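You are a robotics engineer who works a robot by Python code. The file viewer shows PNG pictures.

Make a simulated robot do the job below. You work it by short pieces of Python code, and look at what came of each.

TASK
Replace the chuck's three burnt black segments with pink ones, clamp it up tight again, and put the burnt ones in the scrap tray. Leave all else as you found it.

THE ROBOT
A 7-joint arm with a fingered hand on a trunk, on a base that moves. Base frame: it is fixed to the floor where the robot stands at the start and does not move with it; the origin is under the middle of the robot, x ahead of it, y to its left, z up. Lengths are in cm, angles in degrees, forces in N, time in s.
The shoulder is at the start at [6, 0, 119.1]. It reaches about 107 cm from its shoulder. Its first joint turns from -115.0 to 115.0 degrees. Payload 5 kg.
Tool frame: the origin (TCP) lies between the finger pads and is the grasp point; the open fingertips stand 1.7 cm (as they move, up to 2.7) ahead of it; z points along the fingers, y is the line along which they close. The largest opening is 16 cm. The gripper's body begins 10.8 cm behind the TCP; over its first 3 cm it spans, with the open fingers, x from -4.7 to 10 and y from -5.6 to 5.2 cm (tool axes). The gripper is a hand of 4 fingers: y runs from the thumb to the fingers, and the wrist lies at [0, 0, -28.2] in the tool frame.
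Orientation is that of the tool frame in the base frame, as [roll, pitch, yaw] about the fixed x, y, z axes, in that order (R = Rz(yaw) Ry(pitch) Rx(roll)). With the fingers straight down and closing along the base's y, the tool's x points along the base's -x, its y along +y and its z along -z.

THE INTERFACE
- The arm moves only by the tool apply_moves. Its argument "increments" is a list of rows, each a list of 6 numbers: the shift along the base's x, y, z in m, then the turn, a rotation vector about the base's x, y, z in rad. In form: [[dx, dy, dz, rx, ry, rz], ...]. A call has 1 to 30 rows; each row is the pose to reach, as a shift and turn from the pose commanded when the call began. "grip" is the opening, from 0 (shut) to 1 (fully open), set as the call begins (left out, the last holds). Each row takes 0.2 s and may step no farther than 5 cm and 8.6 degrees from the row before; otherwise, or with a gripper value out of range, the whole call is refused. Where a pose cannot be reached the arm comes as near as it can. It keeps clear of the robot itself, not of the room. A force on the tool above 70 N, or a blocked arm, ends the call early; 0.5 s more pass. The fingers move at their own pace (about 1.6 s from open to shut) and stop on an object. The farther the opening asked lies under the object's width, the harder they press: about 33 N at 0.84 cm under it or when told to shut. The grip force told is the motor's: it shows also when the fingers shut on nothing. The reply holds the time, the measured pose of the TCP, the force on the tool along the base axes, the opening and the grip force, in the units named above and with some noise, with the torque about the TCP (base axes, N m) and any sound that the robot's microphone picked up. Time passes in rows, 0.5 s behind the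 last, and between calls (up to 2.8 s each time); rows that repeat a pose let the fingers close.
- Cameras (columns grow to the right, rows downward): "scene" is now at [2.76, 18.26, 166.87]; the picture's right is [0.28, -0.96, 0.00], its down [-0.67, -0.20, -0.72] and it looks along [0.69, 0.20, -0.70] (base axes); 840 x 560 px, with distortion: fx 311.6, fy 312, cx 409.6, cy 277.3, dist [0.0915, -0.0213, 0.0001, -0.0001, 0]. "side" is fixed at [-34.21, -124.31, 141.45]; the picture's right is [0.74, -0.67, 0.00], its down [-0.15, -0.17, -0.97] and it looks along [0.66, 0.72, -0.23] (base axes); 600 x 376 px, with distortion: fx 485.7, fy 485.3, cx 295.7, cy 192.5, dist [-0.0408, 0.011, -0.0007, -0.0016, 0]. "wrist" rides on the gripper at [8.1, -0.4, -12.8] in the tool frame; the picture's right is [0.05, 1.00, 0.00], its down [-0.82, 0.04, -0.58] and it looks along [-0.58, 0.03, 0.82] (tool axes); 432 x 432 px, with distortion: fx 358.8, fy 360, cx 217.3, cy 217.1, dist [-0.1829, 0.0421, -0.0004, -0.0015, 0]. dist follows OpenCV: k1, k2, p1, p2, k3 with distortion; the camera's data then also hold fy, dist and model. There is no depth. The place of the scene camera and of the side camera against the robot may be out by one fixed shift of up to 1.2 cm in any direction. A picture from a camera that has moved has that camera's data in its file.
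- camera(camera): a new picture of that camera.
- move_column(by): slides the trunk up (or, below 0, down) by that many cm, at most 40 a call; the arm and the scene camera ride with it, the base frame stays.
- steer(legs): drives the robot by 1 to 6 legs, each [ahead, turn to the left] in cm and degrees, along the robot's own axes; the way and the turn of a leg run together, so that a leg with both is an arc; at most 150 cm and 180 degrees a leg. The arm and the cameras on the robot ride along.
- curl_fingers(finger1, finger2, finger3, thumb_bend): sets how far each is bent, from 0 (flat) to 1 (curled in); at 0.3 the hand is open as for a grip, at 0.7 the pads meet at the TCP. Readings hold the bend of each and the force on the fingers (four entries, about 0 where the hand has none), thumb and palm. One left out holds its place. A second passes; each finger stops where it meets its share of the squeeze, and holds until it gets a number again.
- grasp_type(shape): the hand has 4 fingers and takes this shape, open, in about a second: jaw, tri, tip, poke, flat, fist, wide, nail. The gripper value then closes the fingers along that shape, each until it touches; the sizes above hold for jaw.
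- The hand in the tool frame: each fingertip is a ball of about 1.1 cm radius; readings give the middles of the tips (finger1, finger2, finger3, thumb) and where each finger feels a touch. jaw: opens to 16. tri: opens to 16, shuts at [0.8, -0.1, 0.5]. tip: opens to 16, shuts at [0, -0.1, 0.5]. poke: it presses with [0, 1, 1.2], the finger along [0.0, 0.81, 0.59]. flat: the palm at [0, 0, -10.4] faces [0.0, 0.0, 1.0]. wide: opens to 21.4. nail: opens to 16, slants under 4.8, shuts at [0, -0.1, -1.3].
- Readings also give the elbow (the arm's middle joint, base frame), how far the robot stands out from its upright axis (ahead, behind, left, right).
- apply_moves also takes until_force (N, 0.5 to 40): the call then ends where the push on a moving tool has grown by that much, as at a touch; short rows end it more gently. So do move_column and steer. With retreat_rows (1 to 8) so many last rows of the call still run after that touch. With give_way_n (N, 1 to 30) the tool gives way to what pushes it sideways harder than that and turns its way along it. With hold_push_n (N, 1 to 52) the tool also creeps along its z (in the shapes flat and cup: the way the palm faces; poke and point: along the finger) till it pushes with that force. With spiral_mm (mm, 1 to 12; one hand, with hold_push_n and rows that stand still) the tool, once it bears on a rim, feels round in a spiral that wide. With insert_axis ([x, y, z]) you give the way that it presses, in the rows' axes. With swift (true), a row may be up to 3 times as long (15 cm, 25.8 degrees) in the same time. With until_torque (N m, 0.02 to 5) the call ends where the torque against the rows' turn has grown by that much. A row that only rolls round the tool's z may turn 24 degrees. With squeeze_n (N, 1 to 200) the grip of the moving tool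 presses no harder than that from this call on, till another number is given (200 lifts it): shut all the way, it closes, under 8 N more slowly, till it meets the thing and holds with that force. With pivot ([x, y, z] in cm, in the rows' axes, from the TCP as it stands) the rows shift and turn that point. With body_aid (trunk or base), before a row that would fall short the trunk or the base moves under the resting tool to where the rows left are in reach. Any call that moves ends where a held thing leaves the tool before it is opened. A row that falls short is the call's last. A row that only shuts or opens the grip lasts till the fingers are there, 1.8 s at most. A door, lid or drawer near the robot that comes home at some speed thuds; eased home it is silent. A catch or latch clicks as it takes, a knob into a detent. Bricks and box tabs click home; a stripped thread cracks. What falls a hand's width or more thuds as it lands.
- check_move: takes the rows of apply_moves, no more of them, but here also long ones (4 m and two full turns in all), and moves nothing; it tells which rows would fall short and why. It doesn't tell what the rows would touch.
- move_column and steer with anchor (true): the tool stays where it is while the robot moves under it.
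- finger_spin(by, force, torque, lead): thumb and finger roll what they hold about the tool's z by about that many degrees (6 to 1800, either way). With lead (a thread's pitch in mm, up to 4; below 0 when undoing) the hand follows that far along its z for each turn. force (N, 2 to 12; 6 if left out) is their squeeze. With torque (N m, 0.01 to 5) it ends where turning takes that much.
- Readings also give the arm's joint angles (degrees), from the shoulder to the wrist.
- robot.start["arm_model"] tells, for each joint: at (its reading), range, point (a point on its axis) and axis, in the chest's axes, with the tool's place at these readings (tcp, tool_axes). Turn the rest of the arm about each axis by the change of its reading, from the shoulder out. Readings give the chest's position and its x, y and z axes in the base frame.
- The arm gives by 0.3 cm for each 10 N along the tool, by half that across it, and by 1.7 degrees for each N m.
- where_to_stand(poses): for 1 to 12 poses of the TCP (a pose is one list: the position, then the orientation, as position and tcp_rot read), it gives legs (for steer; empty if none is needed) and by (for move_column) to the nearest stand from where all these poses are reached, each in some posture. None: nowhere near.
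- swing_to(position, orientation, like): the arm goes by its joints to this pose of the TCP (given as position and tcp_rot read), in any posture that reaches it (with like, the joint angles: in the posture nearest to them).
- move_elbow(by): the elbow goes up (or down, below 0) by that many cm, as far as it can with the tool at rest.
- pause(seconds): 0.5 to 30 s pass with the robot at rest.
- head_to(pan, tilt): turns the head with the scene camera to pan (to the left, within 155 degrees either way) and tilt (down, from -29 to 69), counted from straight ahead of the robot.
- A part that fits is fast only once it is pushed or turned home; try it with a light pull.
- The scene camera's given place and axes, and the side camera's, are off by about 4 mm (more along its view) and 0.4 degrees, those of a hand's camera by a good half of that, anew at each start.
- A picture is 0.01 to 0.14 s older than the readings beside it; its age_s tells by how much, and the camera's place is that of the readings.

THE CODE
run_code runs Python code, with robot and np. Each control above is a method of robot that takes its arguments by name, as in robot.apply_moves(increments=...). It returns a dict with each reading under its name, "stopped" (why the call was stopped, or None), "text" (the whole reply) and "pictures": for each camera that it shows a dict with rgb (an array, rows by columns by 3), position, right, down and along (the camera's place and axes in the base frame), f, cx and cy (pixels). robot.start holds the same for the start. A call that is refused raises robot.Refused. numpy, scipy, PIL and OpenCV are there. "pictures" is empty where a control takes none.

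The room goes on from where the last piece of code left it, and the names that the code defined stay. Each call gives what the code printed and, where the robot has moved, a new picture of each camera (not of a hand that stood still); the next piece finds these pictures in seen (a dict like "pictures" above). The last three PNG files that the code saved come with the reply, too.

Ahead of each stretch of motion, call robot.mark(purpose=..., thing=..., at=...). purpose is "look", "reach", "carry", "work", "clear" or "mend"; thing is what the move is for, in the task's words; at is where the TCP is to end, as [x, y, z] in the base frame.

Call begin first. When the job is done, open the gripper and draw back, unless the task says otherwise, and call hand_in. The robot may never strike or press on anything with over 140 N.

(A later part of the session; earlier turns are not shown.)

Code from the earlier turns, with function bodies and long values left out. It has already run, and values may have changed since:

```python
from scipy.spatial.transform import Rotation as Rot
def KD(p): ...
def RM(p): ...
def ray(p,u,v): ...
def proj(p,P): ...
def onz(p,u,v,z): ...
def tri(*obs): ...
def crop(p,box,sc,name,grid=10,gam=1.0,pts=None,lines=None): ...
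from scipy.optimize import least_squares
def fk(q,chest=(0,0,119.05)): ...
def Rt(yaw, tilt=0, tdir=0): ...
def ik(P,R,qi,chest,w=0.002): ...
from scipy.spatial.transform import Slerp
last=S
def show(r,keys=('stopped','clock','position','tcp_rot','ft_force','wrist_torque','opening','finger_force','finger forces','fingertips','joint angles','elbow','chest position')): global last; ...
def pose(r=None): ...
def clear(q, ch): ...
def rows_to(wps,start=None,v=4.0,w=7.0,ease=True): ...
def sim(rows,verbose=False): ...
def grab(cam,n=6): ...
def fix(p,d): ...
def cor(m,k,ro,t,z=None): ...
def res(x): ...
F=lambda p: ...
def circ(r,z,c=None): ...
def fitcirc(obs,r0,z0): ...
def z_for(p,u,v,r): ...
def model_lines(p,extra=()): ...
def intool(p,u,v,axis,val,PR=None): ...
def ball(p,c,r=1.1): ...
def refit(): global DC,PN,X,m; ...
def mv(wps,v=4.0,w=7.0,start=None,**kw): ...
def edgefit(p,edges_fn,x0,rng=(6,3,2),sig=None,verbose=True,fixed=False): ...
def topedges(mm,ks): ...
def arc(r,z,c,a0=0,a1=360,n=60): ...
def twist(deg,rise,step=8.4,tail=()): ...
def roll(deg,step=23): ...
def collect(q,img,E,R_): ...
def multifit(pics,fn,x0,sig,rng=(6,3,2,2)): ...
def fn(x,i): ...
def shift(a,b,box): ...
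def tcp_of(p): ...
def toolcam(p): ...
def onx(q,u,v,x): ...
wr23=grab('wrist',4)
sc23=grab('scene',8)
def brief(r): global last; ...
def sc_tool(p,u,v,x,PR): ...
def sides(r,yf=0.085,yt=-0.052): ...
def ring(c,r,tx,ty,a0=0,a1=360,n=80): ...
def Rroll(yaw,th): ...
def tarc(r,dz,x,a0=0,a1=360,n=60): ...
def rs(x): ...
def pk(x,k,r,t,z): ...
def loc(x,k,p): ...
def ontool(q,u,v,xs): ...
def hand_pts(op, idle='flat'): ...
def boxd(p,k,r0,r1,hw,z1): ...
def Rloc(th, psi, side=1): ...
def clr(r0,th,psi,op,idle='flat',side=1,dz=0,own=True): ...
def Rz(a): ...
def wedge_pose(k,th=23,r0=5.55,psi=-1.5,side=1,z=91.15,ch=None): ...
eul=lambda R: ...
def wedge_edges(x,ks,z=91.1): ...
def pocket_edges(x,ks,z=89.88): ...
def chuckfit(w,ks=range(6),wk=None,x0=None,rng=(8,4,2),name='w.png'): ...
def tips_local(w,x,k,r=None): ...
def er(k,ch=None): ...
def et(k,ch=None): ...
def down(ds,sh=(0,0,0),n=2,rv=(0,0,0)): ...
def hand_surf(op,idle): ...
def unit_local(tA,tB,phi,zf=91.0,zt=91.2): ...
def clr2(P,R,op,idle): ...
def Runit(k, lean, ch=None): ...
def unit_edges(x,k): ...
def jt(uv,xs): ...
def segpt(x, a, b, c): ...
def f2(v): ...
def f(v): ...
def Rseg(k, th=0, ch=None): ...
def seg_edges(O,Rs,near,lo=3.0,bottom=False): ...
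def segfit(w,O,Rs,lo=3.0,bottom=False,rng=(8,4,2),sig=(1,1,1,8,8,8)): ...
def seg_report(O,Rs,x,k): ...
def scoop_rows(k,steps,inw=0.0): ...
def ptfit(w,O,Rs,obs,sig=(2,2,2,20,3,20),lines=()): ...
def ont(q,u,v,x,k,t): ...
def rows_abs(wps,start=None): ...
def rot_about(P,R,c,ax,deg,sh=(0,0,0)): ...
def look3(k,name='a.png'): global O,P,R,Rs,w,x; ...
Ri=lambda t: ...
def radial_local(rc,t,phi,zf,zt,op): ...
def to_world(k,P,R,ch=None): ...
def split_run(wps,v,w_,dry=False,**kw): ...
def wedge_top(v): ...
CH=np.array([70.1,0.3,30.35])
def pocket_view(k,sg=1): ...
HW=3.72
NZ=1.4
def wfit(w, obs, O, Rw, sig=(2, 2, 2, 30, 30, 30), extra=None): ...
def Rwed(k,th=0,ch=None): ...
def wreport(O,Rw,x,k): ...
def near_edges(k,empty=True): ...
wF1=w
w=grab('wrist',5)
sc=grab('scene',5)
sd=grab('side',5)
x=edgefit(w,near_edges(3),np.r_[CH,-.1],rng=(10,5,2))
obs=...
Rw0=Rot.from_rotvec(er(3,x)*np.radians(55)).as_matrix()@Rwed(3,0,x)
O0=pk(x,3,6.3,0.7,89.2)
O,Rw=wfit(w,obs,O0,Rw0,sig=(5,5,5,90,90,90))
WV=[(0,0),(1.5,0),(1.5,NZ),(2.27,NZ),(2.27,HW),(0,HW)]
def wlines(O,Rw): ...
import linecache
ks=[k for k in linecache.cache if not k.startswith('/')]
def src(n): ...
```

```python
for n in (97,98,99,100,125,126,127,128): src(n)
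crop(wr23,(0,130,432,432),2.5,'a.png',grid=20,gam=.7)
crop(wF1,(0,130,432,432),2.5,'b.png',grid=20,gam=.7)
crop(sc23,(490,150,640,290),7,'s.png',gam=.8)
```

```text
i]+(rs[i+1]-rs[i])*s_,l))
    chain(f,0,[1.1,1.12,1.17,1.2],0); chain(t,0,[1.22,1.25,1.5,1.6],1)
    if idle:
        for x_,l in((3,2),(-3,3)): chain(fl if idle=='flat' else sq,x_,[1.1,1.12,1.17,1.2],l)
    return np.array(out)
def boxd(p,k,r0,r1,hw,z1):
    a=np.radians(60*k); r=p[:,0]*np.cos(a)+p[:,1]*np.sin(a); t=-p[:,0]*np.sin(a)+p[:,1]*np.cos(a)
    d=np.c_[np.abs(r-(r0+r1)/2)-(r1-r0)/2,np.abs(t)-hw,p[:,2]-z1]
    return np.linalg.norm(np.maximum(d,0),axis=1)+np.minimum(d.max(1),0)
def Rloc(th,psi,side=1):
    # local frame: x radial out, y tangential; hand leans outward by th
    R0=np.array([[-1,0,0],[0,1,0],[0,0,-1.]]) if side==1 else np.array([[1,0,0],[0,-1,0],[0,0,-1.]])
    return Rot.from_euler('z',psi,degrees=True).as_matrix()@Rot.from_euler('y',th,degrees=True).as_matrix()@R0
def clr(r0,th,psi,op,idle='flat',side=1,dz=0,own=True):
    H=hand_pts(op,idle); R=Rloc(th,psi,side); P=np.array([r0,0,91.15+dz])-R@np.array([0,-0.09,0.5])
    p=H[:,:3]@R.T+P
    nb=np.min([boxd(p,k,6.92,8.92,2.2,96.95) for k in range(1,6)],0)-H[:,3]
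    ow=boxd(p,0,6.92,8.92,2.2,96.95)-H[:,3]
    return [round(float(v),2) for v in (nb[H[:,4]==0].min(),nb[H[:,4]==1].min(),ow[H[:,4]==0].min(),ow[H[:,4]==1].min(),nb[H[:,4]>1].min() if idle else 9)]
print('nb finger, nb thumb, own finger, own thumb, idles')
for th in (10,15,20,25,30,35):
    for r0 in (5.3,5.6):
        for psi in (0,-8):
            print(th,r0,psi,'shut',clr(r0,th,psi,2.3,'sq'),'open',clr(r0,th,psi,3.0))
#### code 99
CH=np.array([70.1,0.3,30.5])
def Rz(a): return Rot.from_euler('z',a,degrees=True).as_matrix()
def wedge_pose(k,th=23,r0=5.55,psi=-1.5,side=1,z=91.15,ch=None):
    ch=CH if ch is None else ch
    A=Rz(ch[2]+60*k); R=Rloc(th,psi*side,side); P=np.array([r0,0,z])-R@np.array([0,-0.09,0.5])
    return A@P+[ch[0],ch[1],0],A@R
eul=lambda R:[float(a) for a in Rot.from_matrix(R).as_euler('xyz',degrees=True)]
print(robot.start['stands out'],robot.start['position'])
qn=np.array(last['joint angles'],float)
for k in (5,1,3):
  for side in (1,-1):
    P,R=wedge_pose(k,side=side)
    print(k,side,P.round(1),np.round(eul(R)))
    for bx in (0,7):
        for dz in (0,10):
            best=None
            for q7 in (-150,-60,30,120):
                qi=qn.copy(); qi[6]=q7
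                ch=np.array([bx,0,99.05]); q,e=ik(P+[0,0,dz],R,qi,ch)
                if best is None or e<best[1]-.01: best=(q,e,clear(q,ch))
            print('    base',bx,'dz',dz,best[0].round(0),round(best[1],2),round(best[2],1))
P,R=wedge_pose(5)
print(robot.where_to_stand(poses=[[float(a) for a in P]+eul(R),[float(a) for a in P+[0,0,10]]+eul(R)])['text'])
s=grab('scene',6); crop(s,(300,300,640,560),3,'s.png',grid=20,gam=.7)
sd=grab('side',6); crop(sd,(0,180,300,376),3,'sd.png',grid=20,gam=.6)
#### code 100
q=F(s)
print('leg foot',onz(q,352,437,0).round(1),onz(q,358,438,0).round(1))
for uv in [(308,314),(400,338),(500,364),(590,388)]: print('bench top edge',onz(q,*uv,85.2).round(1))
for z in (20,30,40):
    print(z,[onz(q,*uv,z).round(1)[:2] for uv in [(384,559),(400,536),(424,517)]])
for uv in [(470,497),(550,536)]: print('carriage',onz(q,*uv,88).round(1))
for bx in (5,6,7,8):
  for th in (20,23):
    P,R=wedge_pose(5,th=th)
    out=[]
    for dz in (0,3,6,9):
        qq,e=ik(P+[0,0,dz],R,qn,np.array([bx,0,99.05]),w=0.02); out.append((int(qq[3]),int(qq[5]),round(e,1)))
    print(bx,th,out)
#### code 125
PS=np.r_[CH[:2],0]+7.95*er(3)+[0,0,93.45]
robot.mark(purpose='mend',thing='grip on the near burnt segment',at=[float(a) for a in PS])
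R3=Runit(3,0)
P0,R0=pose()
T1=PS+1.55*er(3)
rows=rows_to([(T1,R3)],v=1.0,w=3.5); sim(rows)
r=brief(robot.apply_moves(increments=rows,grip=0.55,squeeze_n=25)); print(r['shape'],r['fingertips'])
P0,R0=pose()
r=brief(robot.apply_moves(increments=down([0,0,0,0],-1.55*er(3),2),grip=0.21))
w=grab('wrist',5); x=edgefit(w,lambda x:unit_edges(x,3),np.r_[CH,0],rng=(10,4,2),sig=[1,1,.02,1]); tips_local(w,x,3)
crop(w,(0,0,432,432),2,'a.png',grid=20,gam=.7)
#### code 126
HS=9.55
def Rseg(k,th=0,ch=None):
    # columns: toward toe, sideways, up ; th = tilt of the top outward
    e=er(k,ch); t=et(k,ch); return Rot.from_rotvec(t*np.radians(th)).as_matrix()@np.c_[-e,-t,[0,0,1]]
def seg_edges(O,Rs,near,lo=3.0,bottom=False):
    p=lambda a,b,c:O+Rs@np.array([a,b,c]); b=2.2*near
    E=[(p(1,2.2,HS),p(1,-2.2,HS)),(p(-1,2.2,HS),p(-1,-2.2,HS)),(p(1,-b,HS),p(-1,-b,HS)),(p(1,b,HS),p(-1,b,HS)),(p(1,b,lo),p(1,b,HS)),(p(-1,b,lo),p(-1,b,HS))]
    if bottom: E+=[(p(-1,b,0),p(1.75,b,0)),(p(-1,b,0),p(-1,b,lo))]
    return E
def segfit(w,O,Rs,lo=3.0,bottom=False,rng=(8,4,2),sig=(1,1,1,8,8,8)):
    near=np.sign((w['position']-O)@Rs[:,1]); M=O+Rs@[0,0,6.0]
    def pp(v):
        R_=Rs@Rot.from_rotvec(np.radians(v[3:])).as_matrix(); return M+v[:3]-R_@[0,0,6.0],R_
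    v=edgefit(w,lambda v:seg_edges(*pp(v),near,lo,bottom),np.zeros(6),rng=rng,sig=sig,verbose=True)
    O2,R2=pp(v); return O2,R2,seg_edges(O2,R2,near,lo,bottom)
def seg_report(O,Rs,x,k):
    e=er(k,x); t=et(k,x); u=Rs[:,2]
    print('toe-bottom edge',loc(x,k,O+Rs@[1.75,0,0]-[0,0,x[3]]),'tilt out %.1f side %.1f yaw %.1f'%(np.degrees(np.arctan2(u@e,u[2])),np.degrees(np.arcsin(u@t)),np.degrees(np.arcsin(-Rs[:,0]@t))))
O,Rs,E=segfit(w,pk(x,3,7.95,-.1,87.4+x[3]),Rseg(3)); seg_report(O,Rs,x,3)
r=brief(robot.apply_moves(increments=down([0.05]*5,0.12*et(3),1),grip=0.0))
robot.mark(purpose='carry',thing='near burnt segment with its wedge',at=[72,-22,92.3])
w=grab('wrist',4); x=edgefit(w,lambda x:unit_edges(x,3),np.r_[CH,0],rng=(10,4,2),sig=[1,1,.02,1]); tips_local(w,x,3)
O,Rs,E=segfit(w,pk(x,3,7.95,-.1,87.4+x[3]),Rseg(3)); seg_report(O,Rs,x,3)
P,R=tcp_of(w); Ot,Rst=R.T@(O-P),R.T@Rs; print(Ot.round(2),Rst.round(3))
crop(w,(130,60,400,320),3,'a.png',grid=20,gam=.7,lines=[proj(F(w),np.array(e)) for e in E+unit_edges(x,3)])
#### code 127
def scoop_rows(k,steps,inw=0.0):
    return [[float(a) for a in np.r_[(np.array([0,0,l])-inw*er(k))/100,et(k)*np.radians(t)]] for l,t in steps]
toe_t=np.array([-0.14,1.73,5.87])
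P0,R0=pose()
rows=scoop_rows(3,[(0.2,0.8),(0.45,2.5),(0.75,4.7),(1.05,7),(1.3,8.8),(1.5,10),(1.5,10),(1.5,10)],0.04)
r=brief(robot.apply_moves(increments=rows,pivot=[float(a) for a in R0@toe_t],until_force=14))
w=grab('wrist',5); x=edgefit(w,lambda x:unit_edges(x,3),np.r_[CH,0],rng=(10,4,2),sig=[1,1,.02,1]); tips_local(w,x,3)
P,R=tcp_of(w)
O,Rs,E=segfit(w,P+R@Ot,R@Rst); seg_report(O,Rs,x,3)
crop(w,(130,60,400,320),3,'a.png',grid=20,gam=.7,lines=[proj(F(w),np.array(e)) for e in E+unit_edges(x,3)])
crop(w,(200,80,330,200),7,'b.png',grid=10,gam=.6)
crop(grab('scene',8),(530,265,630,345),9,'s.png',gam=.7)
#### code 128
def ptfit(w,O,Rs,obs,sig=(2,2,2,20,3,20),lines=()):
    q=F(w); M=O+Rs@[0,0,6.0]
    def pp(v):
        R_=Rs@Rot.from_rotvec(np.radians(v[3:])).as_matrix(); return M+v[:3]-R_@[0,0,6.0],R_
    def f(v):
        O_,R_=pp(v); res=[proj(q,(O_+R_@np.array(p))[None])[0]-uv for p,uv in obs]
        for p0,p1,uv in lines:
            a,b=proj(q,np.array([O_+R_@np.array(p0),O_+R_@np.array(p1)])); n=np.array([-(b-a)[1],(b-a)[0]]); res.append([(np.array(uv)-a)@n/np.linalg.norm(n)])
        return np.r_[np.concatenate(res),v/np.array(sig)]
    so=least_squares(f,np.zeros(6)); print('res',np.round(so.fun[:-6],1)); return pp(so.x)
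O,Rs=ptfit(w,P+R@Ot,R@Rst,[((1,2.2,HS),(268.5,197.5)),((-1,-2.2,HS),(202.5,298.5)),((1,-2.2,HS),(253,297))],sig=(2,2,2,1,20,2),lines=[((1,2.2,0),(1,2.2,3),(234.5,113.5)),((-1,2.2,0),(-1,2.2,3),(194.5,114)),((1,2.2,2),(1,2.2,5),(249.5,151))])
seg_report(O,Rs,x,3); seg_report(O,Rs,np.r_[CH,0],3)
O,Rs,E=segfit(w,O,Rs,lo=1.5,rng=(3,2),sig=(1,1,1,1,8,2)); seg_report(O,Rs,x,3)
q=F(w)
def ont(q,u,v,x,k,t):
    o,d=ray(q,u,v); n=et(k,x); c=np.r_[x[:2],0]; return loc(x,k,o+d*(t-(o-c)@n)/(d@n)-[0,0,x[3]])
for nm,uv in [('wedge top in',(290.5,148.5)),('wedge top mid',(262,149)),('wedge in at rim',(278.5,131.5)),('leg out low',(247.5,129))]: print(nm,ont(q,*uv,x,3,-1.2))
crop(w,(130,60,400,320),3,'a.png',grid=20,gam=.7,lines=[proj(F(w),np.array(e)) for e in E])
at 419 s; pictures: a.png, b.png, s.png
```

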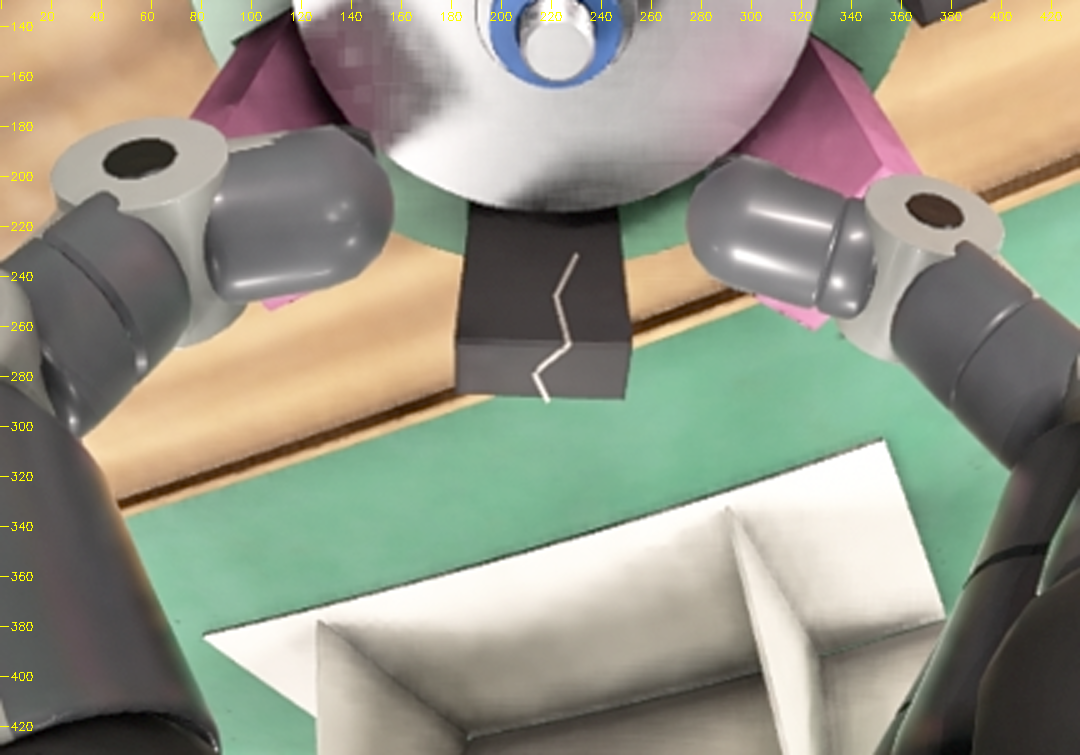

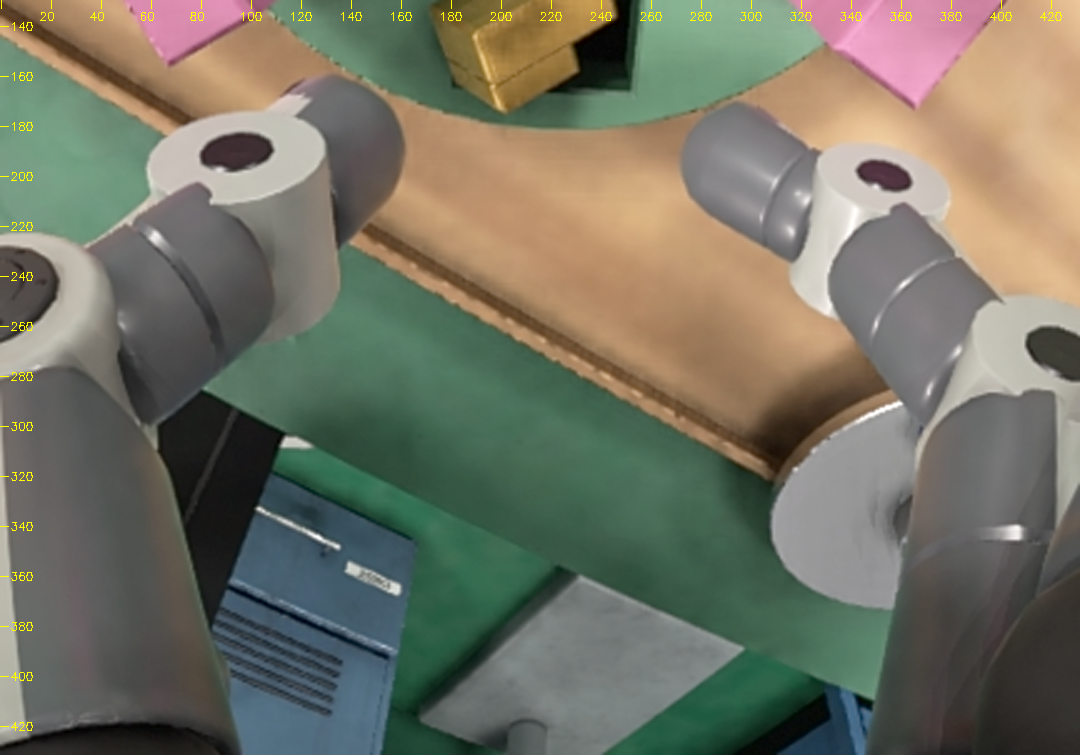

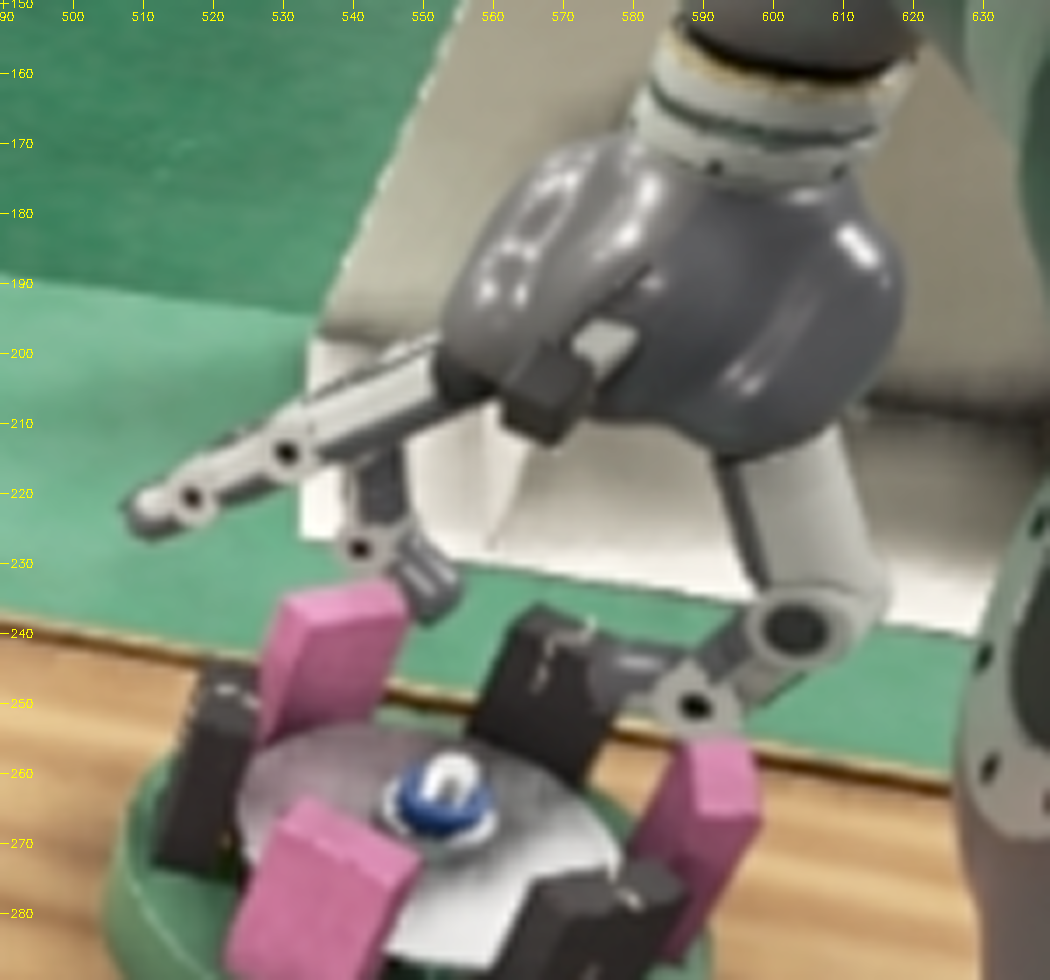

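```python
print(last['fingertips'],last['joint angles'])
CH=np.array([70.05,0.355,30.6])
OW3,RW3=O-[0,0,x[3]],Rw.copy()
aW=RW3[:,0]; yawW=np.degrees(np.arctan2(aW[1],aW[0]))+90; print('yaw',yawW)
def on_face(Pc,O,Rw): return (Rw.T@(Pc-O)).round(2)
def tipc(P,R,op): return P+R@[0,op/2+1.1,.6],P+R@[0,-op/2-1.28,.4]
RG=Rt(yawW)
def solveG(O,Rw,R,zf=91.17,bias=0.0):
    def f(p):
        P=np.r_[p,zf+.6]; Fi,Th=tipc(P,R,2.3); a=Rw.T@(Fi-O); b=Rw.T@(Th-O)
        return [(a[0]-2.27-1.1)-(-b[0]-1.22),(1.2-a[1])-(HW-a[2])-bias]
    return np.r_[least_squares(f,O[:2]).x,zf+.6]
PG=solveG(OW3,RW3,RG); print(PG,[on_face(p,OW3,RW3) for p in tipc(PG,RG,2.3)],[loc(CH,3,p) for p in tipc(PG,RG,2.3)])
def world_clear(P,R,op,idle='flat',segs=(0,1,2,4,5),wed=(0,1,2,4,5)):
    H=hand_surf(op,idle); p=(H[:,:3]@R.T+P-[CH[0],CH[1],0])@Rz(CH[2]); rad=H[:,3]
    sg=np.min([boxd(p,k,6.92,8.92,2.2,96.95) for k in segs],0)-rad
    wd=np.min([boxd(p,k,4.6,6.87,1.2,91.05) for k in wed],0)-rad
    d=np.c_[np.hypot(p[:,0],p[:,1])-.8,p[:,2]-95.4]; st=np.linalg.norm(np.maximum(d,0),axis=1)+np.minimum(d.max(1),0)-rad
    d=np.c_[np.hypot(p[:,0],p[:,1])-10.15,p[:,2]-89.85]; bd=np.linalg.norm(np.maximum(d,0),axis=1)+np.minimum(d.max(1),0)-rad
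    pw=H[:,:3]@R.T+P
    d=np.c_[np.hypot(pw[:,0]-56.6,pw[:,1]+26.5)-6.6,pw[:,2]-89.3]; dc=np.linalg.norm(np.maximum(d,0),axis=1)+np.minimum(d.max(1),0)-rad
    return dict(seg=sg.min().round(2),wed=wd.min().round(2),stud=st.min().round(2),body=bd.min().round(2),board=(pw[:,2]-rad-85.85).min().round(2),disc=dc.min().round(2))
for dz in (0,2,4,6): print(dz,world_clear(PG+[0,0,dz],RG,3.4),world_clear(PG+[0,0,dz],RG,2.3,'sq'))
P0,R0=pose()
rows=rows_to([(PG+[0,0,5.2],RG)],v=2,w=7.5); sim(rows)
crop(sc,(380,150,840,440),2.4,'b.png',grid=40,gam=.8,pts=proj(F(sc),[[75,-20,85.85],[80,-35,85.85],[84.5,-35,85.85]]))
```

```text
[[2.99, 12.51, -1.5], [-0.05, 3.46, 0.66], [-3.02, 12.42, -1.5], [0.04, -3.62, 0.38]] [18.1, 9.6, 11.9, 102.3, -17.1, 75.4, 30.2]
yaw -42.113456554417894
[62.675 -2.648 91.77 ] [array([3.38, 0.86, 3.38]), array([-1.23,  0.19,  2.94])] [array([10.02, -0.5 , 91.17]), array([ 5.56, -1.89, 91.37])]
0 {'seg': np.float64(1.57), 'wed': np.float64(0.92), 'stud': np.float64(1.41), 'body': np.float64(0.28), 'board': np.float64(4.22), 'disc': np.float64(6.13)} {'seg': np.float64(1.54), 'wed': np.float64(1.36), 'stud': np.float64(1.41), 'body': np.float64(0.22), 'board': np.float64(4.22), 'disc': np.float64(7.49)}
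2 {'seg': np.float64(1.57), 'wed': np.float64(1.94), 'stud': np.float64(2.35), 'body': np.float64(2.24), 'board': np.float64(6.22), 'disc': np.float64(7.39)} {'seg': np.float64(1.54), 'wed': np.float64(2.32), 'stud': np.float64(2.61), 'body': np.float64(2.22), 'board': np.float64(6.22), 'disc': np.float64(8.15)}
4 {'seg': np.float64(1.57), 'wed': np.float64(3.61), 'stud': np.float64(2.93), 'body': np.float64(4.24), 'board': np.float64(8.22), 'disc': np.float64(8.9)} {'seg': np.float64(1.59), 'wed': np.float64(3.86), 'stud': np.float64(3.18), 'body': np.float64(4.22), 'board': np.float64(8.22), 'disc': np.float64(9.17)}
6 {'seg': np.float64(1.67), 'wed': np.float64(5.46), 'stud': np.float64(3.82), 'body': np.float64(6.23), 'board': np.float64(10.22), 'disc': np.float64(10.56)} {'seg': np.float64(1.82), 'wed': np.float64(5.64), 'stud': np.float64(4.22), 'body': np.float64(6.22), 'board': np.float64(10.22), 'disc': np.float64(10.45)}
n 12 end q [  8.  11.   6. 101. -24.  80. 107.] max err 0.0 min shelf gap 4.9
at 419 s; pictures: b.png
```

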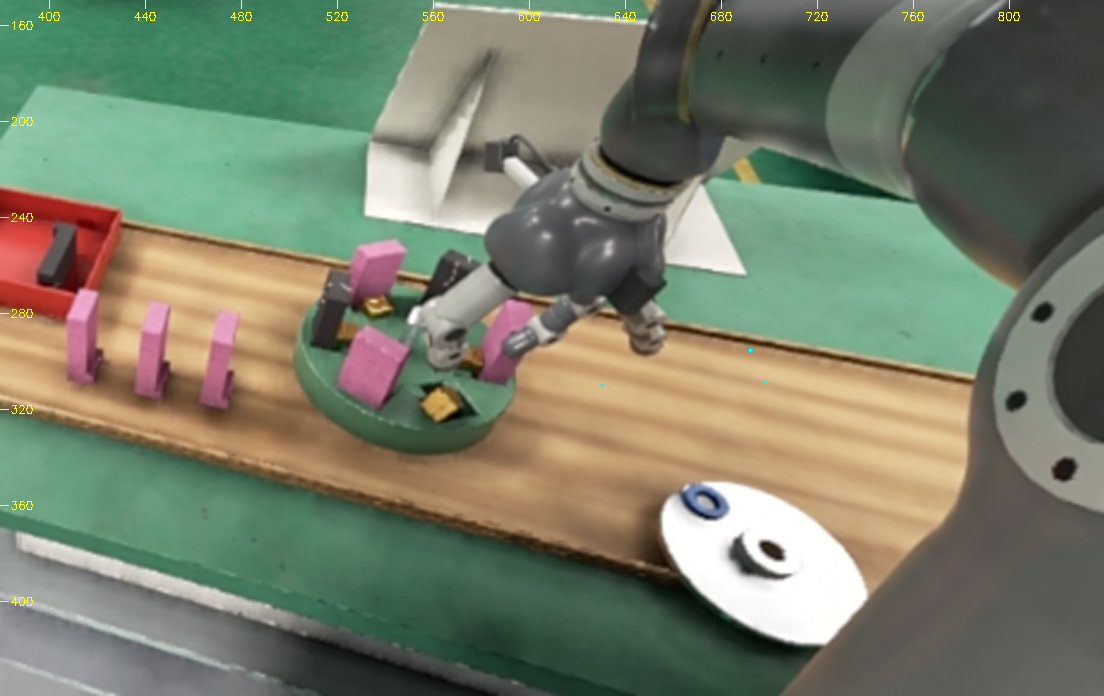

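```python
robot.mark(purpose='reach',thing='brass wedge lying across the near pocket',at=[float(a) for a in PG])
P0,R0=pose(); sl=Slerp([0,1],Rot.from_matrix([R0,RG]))
wps=[(np.r_[(P0+(PG-P0)*.7)[:2],97.6],sl(.7).as_matrix()),(PG+[0,0,3.6],RG)]
rows=rows_to(wps,v=1.2,w=7.5); sim(rows)
print([world_clear(P0+100*np.array(a[:3]),Rot.from_rotvec(a[3:]).as_matrix()@R0,4.0)['seg'] for a in rows])
r=brief(robot.apply_moves(increments=rows+[rows[-1]],grip=0.22)); print(r['fingertips'],r['joint angles'])
w=grab('wrist',6)
x=edgefit(w,lambda x:near_edges(3)(x),np.r_[CH,-.1],rng=(10,5,2),sig=[1,1,.3,1]); tips_local(w,x,3)
crop(w,(0,0,432,432),2,'a.png',grid=50,gam=.8,lines=[proj(F(w),np.array(e)) for e in near_edges(3)(x)])
crop(w,(130,80,300,230),6,'b.png',grid=10,gam=.7,lines=[proj(F(w),np.array(l)) for l in wlines(OW3+[x[0]-CH[0],x[1]-CH[1],x[3]],RW3)])
```

```text
n 12 end q [  8.  12.   6. 102. -23.  77. 108.] max err 0.0 min shelf gap 4.8
[np.float64(1.56), np.float64(1.41), np.float64(1.12), np.float64(0.91), np.float64(0.78), np.float64(0.75), np.float64(0.8), np.float64(0.94), np.float64(1.03), np.float64(1.24), np.float64(1.47), np.float64(1.58)]
None [62.6, -2.58, 95.13] [-179.8, -0.1, -42.1] F [0.1, -0.2, 0.4] T [0.0, -0.02, -0.03] open 3.6 [0.1, 0.1, 0.0, 0.0, 0.0] [-0.11, 2.81, 0.58] [0.03, -3.01, 0.44] idle 12.4 12.2 []
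[[2.93, 12.4, -1.49], [-0.11, 2.81, 0.58], [-2.98, 12.2, -1.14], [0.03, -3.01, 0.44]] [7.4, 12.0, 5.0, 102.7, -22.7, 76.8, 108.3]
edgefit [70.125  0.51  30.56  -0.063] n 146 / 256 med 0.5
finger [10.5  -0.61 94.6 ]  thumb [ 4.9  -2.21 94.75]  tcp [62.74 -2.29 95.12] [-179.8    0.   -42.1]
at 422 s; pictures: scene, wrist, side, a.png, b.png
```

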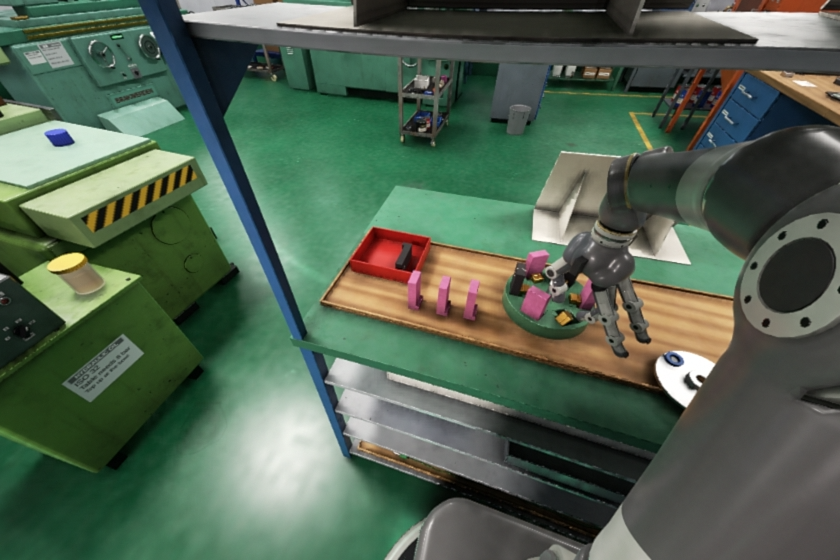

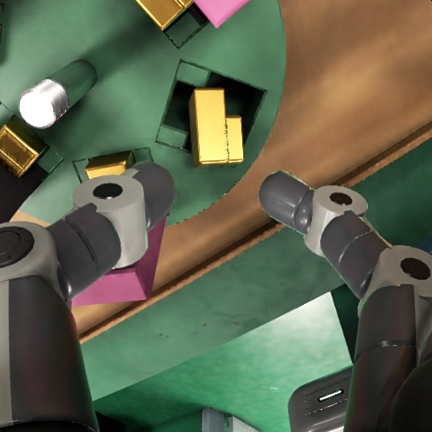

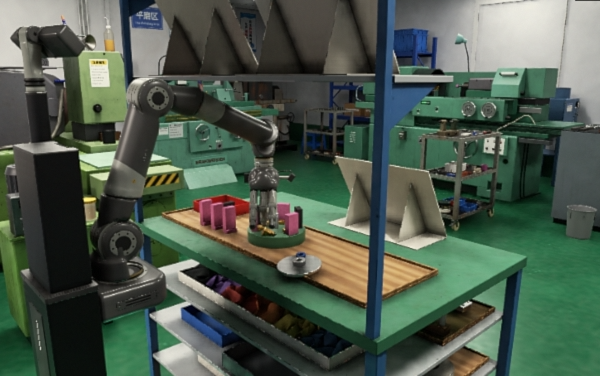

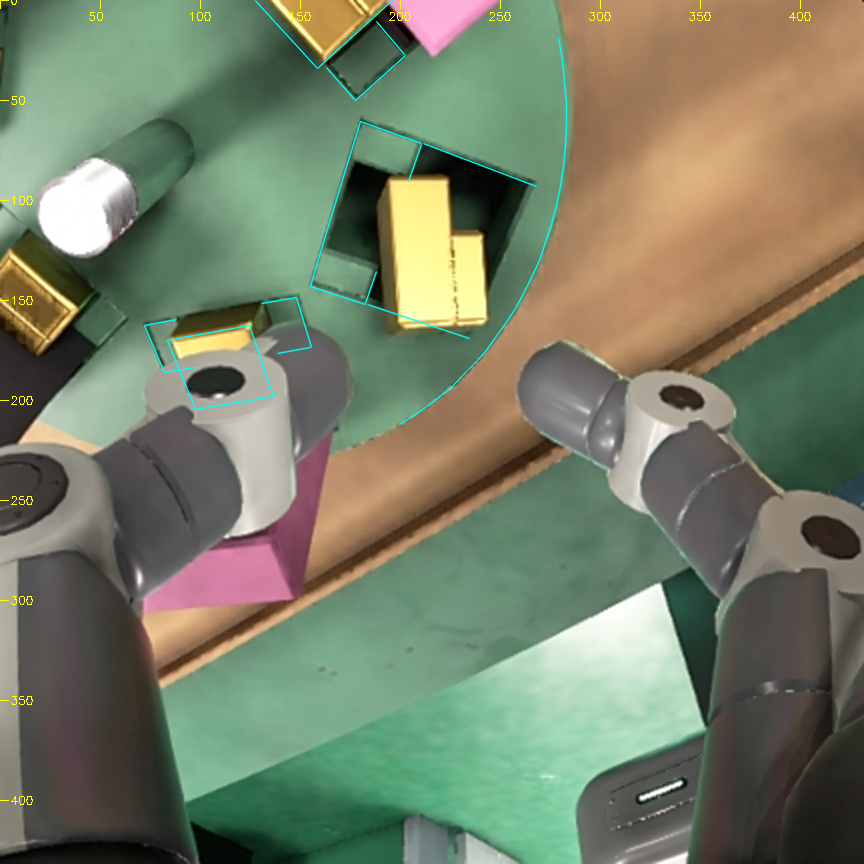

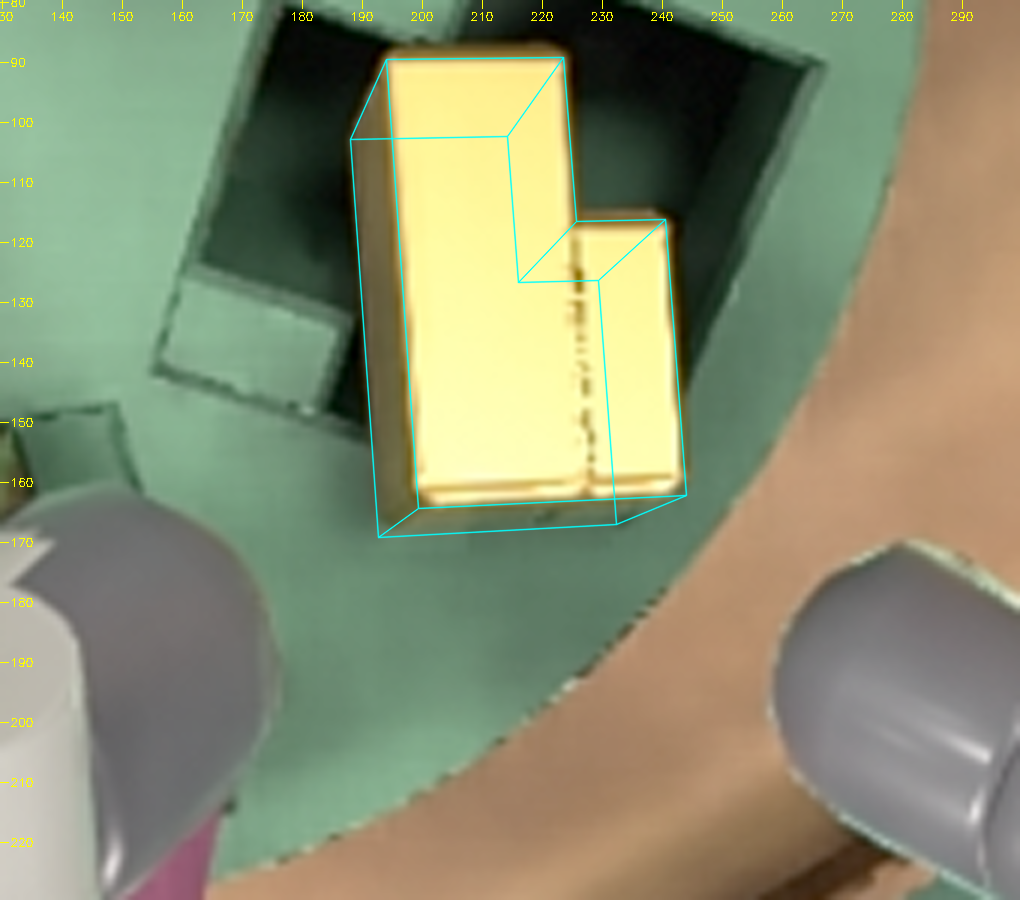

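```python
wG,xG=w,x.copy()
x1=edgefit(wF1,near_edges(3),np.r_[CH,-.1],rng=(10,5,2),verbose=False)
obs2=[((0,1.2,HW),(199.3,162.8)),((2.27,1.2,HW),(243.5,160.5)),((0,1.2,0),(194,87.5)),((1.5,1.2,0),(224,87)),((1.5,1.2,NZ),(225.5,115)),((2.27,1.2,NZ),(241.3,114.7)),((0,-1.2,HW),(192.5,168)),((0,-1.2,0),(188,102))]
def tow(p,x): # chuck-nominal -> this picture's world
    return Rz(x[2]-CH[2])@(p-[CH[0],CH[1],0])+[x[0],x[1],x[3]]
def f(v):
    R_=RW3@Rot.from_rotvec(np.radians(v[3:])).as_matrix(); O_=OW3+v[:3]
    return np.concatenate([proj(F(ww),tow(O_+R_@np.array(p),xx)[None])[0]-uv for ww,xx,ob in((wF1,x1,obs),(wG,xG,obs2)) for p,uv in ob])
so=least_squares(f,np.zeros(6)); print(so.x.round(2),so.fun.round(1))
RW3b=RW3@Rot.from_rotvec(np.radians(so.x[3:])).as_matrix(); OW3b=OW3+so.x[:3]
print('apex in',loc(CH,3,OW3b+RW3b@[0,1.2,HW]),'apex out',loc(CH,3,OW3b+RW3b@[2.27,1.2,HW]))
PG=solveG(OW3b,RW3b,RG,bias=0.12); print([on_face(p,OW3b,RW3b) for p in tipc(PG,RG,2.3)],[loc(CH,3,p) for p in tipc(PG,RG,2.3)])
P,R=tcp_of(w); d=tow(PG,xG)-P; print('shift',d.round(2),'tool',(R.T@d).round(2))
Fi,Th=[P+d+R@np.array(last['fingertips'][i]) for i in (1,3)]
print('open tips on the wedge frame',on_face(Fi,tow(OW3b,xG),RW3b),on_face(Th,tow(OW3b,xG),RW3b))
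```

```text
[-0.01 -0.02 -0.13 -0.36 -0.21 -0.1 ] [ 1.5 -0.2  0.9  0.1 -0.1 -0.1  0.3 -1.4  0.2 -1.3 -0.6 -0.6 -0.1 -0.1
  0.5  0.   1.  -0.   0.3  0.1  0.6  0.3  0.5  1.  -0.1  1.3  0.4  0.5
 -0.6  0.6  0.4  0.1  0.4  0.1]
apex in [ 7.   -1.52 92.24] apex out [ 9.12 -0.87 91.75]
[array([3.38, 0.9 , 3.54]), array([-1.23,  0.22,  3.11])] [array([10.09, -0.58, 91.17]), array([ 5.62, -1.97, 91.37])]
shift [-0.09 -0.16 -3.41] tool [0.04 0.19 3.41]
open tips on the wedge frame [3.92 0.94 3.7 ] [-1.8   0.1   3.01]
at 422 s; pictures: none, as the robot has not moved
```

```python
OW3c=(OW3+OW3b)/2; RW3c=RW3b
def f(v):
    R=Rroll(v[2],1.0); Fi,Th=tipc(np.r_[v[:2],91.7],R,2.3); a=RW3c.T@(Fi-OW3c); b=RW3c.T@(Th-OW3c)
    return [(a[0]-2.27-1.1)-(-b[0]-1.22),(1.2-a[1])-(HW-a[2]),(1.2-b[1])-(HW-b[2])-0.05]
v=least_squares(f,[PG[0],PG[1],-45]).x; RG=Rroll(v[2],1.0); PG=np.r_[v[:2],91.7]
print(v,[on_face(p,OW3c,RW3c) for p in tipc(PG,RG,2.3)],[loc(CH,3,p) for p in tipc(PG,RG,2.3)])
P,R=tcp_of(wG); d=tow(PG,xG)-P; rv=Rot.from_matrix(RG@R.T).as_rotvec(); print(d.round(2),np.degrees(rv).round(1))
Fi,Th=[P+d+RG@np.array(last['fingertips'][i]) for i in (1,3)]
print('open tips',on_face(Fi,tow(OW3c,xG),RW3c),on_face(Th,tow(OW3c,xG),RW3c))
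h=-d[2]
r=brief(robot.apply_moves(increments=down([0.2,0.7,1.4,2.1,2.6,h-.5,h-.3,h-.15,h,h+.12,h+.24,h+.36],np.r_[d[:2],0],2,rv),until_force=2.0))
def obsw():
    global w,x
    w=grab('wrist',5); x=edgefit(w,near_edges(3),xG,rng=(8,4,2),sig=[1,1,.05,1]); tips_local(w,x,3)
    P,R=tcp_of(w); print('on wedge',[on_face(P+R@np.array(last['fingertips'][i]),tow(OW3c,x),RW3c) for i in (1,3)])
    crop(w,(120,90,320,260),5,'b.png',grid=10,gam=.7,lines=[proj(F(w),np.array(l)) for l in wlines(tow(OW3c,x),RW3c)+near_edges(3)(x)])
obsw()
```

```text
[ 62.731  -2.71  -43.723] [array([3.39, 0.81, 3.33]), array([-1.24,  0.28,  2.85])] [array([10.02, -0.48, 91.06]), array([ 5.51, -1.75, 91.34])]
[ 0.06 -0.26 -3.48] [ 0.6 -0.6 -1.6]
open tips [3.93 0.85 3.51] [-1.8   0.17  2.73]
stopped in row 12: the force on the tool changed by as much as was asked; the commanded pose now lies on the row's line, as far along as the tool got [62.79, -2.92, 91.64] [-179.1, 0.1, -43.4] F [0.0, 0.3, 1.1] T [0.05, -0.02, 0.0] open 3.64 [0.0, 0.1, 0.0, 0.0, 0.9] [-0.11, 2.81, 0.58] [0.03, -3.01, 0.44] idle 12.4 12.2 ['touch: [-, -, -, [0.08, -3.36, 1.91]]']
edgefit [70.098  0.347 30.574  0.154] n 115 / 256 med 0.53
finger [10.62 -0.49 90.81]  thumb [ 4.99 -1.95 91.06]  tcp [62.71 -2.68 91.6 ] [-179.     0.   -43.5]
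on wedge [array([4.01, 0.61, 3.43]), array([-1.72, -0.08,  2.67])]
at 425 s; pictures: scene, wrist, side, b.png
```

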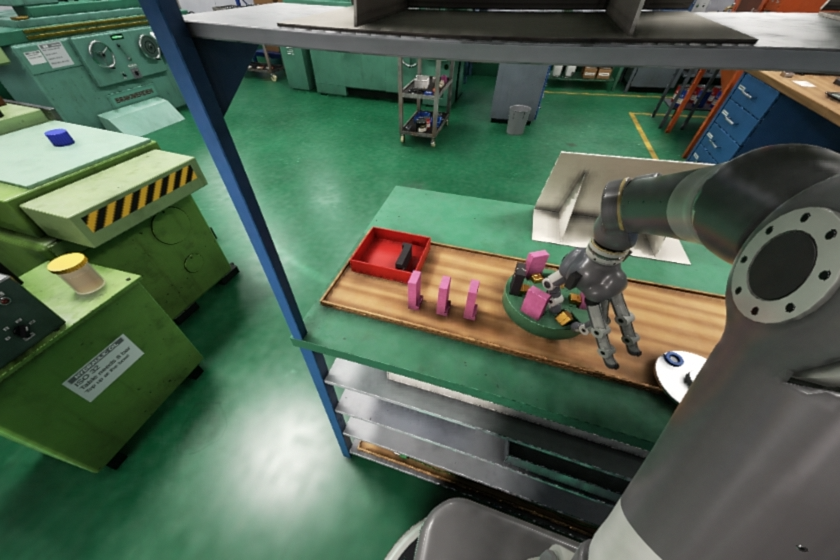

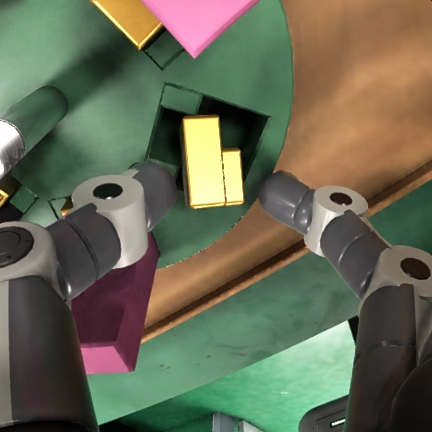

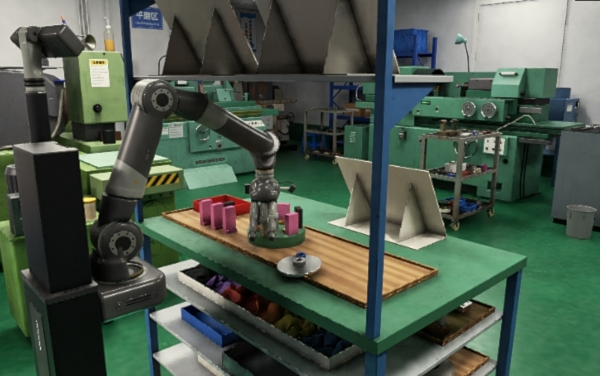

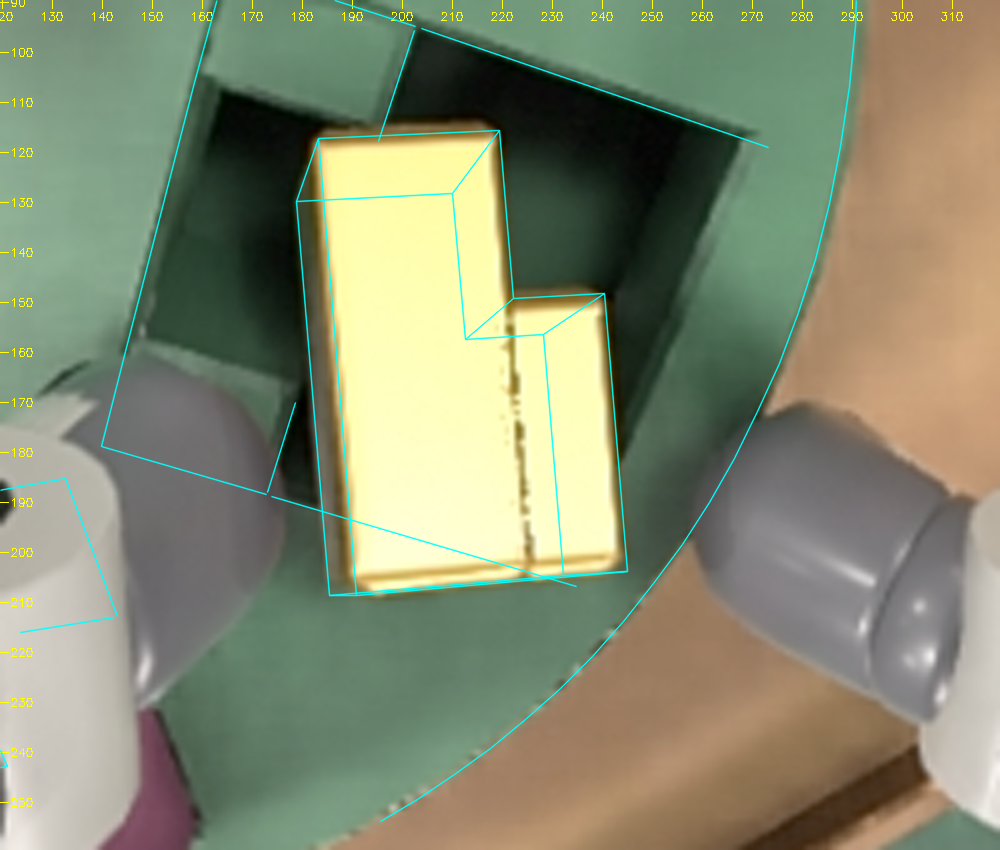

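```python
P,R=tcp_of(w); zb=(P+R@[0.08,-3.36,1.91])[2]; print('body top by touch',zb)
x=edgefit(w,near_edges(3),np.r_[x[:3],zb-89.88],rng=(8,4,2),sig=[1,1,.05,.003]); tips_local(w,x,3)
obs3=[((0,1.2,HW),(190.5,207.7)),((2.27,1.2,HW),(244,202.7)),((0,1.2,0),(183,115.3)),((1.5,1.2,0),(219,114)),((1.5,1.2,NZ),(221.5,148)),((2.27,1.2,NZ),(240.3,147.3)),((0,-1.2,HW),(185.5,208)),((0,-1.2,0),(178.5,128.5))]
for sg in (2,.05):
    O,Rw=wfit(w,obs3,tow(OW3c,x),RW3c,sig=(2,2,sg,1,1,1))
    print('apex',loc(x,3,O+Rw@[0,1.2,HW]-[0,0,x[3]]),loc(x,3,O+Rw@[2.27,1.2,HW]-[0,0,x[3]]),'open',[on_face(P+R@np.array(last['fingertips'][i]),O,Rw) for i in (1,3)],'shut',[on_face(p,O,Rw) for p in tipc(P,R,2.3)])
```

```text
body top by touch 89.74694484395775
edgefit [70.02   0.454 30.896 -0.132] n 107 / 256 med 0.59
finger [10.61 -0.42 91.1 ]  thumb [ 4.97 -1.85 91.34]  tcp [62.71 -2.68 91.6 ] [-179.     0.   -43.5]
res [-0.3 -0.2  0.7  0.2 -0.2  0.4  0.1  0.2  0.4 -0.1 -0.2 -0.3 -0.5 -0.4
  0.1  0.1]
apex [ 6.93 -1.37 92.62] [ 9.06 -0.73 92.15] open [array([4.03, 0.54, 3.47]), array([-1.7 , -0.14,  2.71])] shut [array([3.49, 0.5 , 3.3 ]), array([-1.14, -0.04,  2.83])]
res [ 0.2 -1.1  0.1 -0.7  0.3  1.2 -0.1  1.1  0.2  0.1 -0.8 -0.1 -0.2 -1.4
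  0.3  0.4]
apex [ 6.97 -1.49 92.36] [ 9.09 -0.86 91.87] open [array([3.98, 0.85, 3.51]), array([-1.75,  0.14,  2.75])] shut [array([3.44, 0.8 , 3.34]), array([-1.19,  0.24,  2.87])]
at 425 s; pictures: none, as the robot has not moved
```

```python
r=brief(robot.apply_moves(increments=down([-0.03]*7,-0.04*np.r_[aW[:2],0],1),grip=0.0,squeeze_n=10)); print(r['fingertips'],r['finger_force'])
wa=grab('wrist',4)
crop(wa,(120,90,320,260),5,'b.png',grid=10,gam=.7)
```

```text
None [62.83, -2.88, 91.66] [-179.1, 0.0, -43.4] F [1.26, 1.15, 0.28] T [0.02, 0.01, -0.03] open 2.24 [0.0, 6.8, 0.0, 0.0, 8.8] [0.0, 1.91, 0.52] [-0.03, -2.18, 0.36] idle 9.92 9.83 ['touch: [-, [-0.03, 1.23, 0.29], -, [0.01, -1.18, 0.53]]']
[[2.98, 9.92, 0.28], [0.0, 1.91, 0.52], [-2.97, 9.83, 0.26], [-0.03, -2.18, 0.36]] 10.3
at 427 s; pictures: scene, wrist, side, b.png
```

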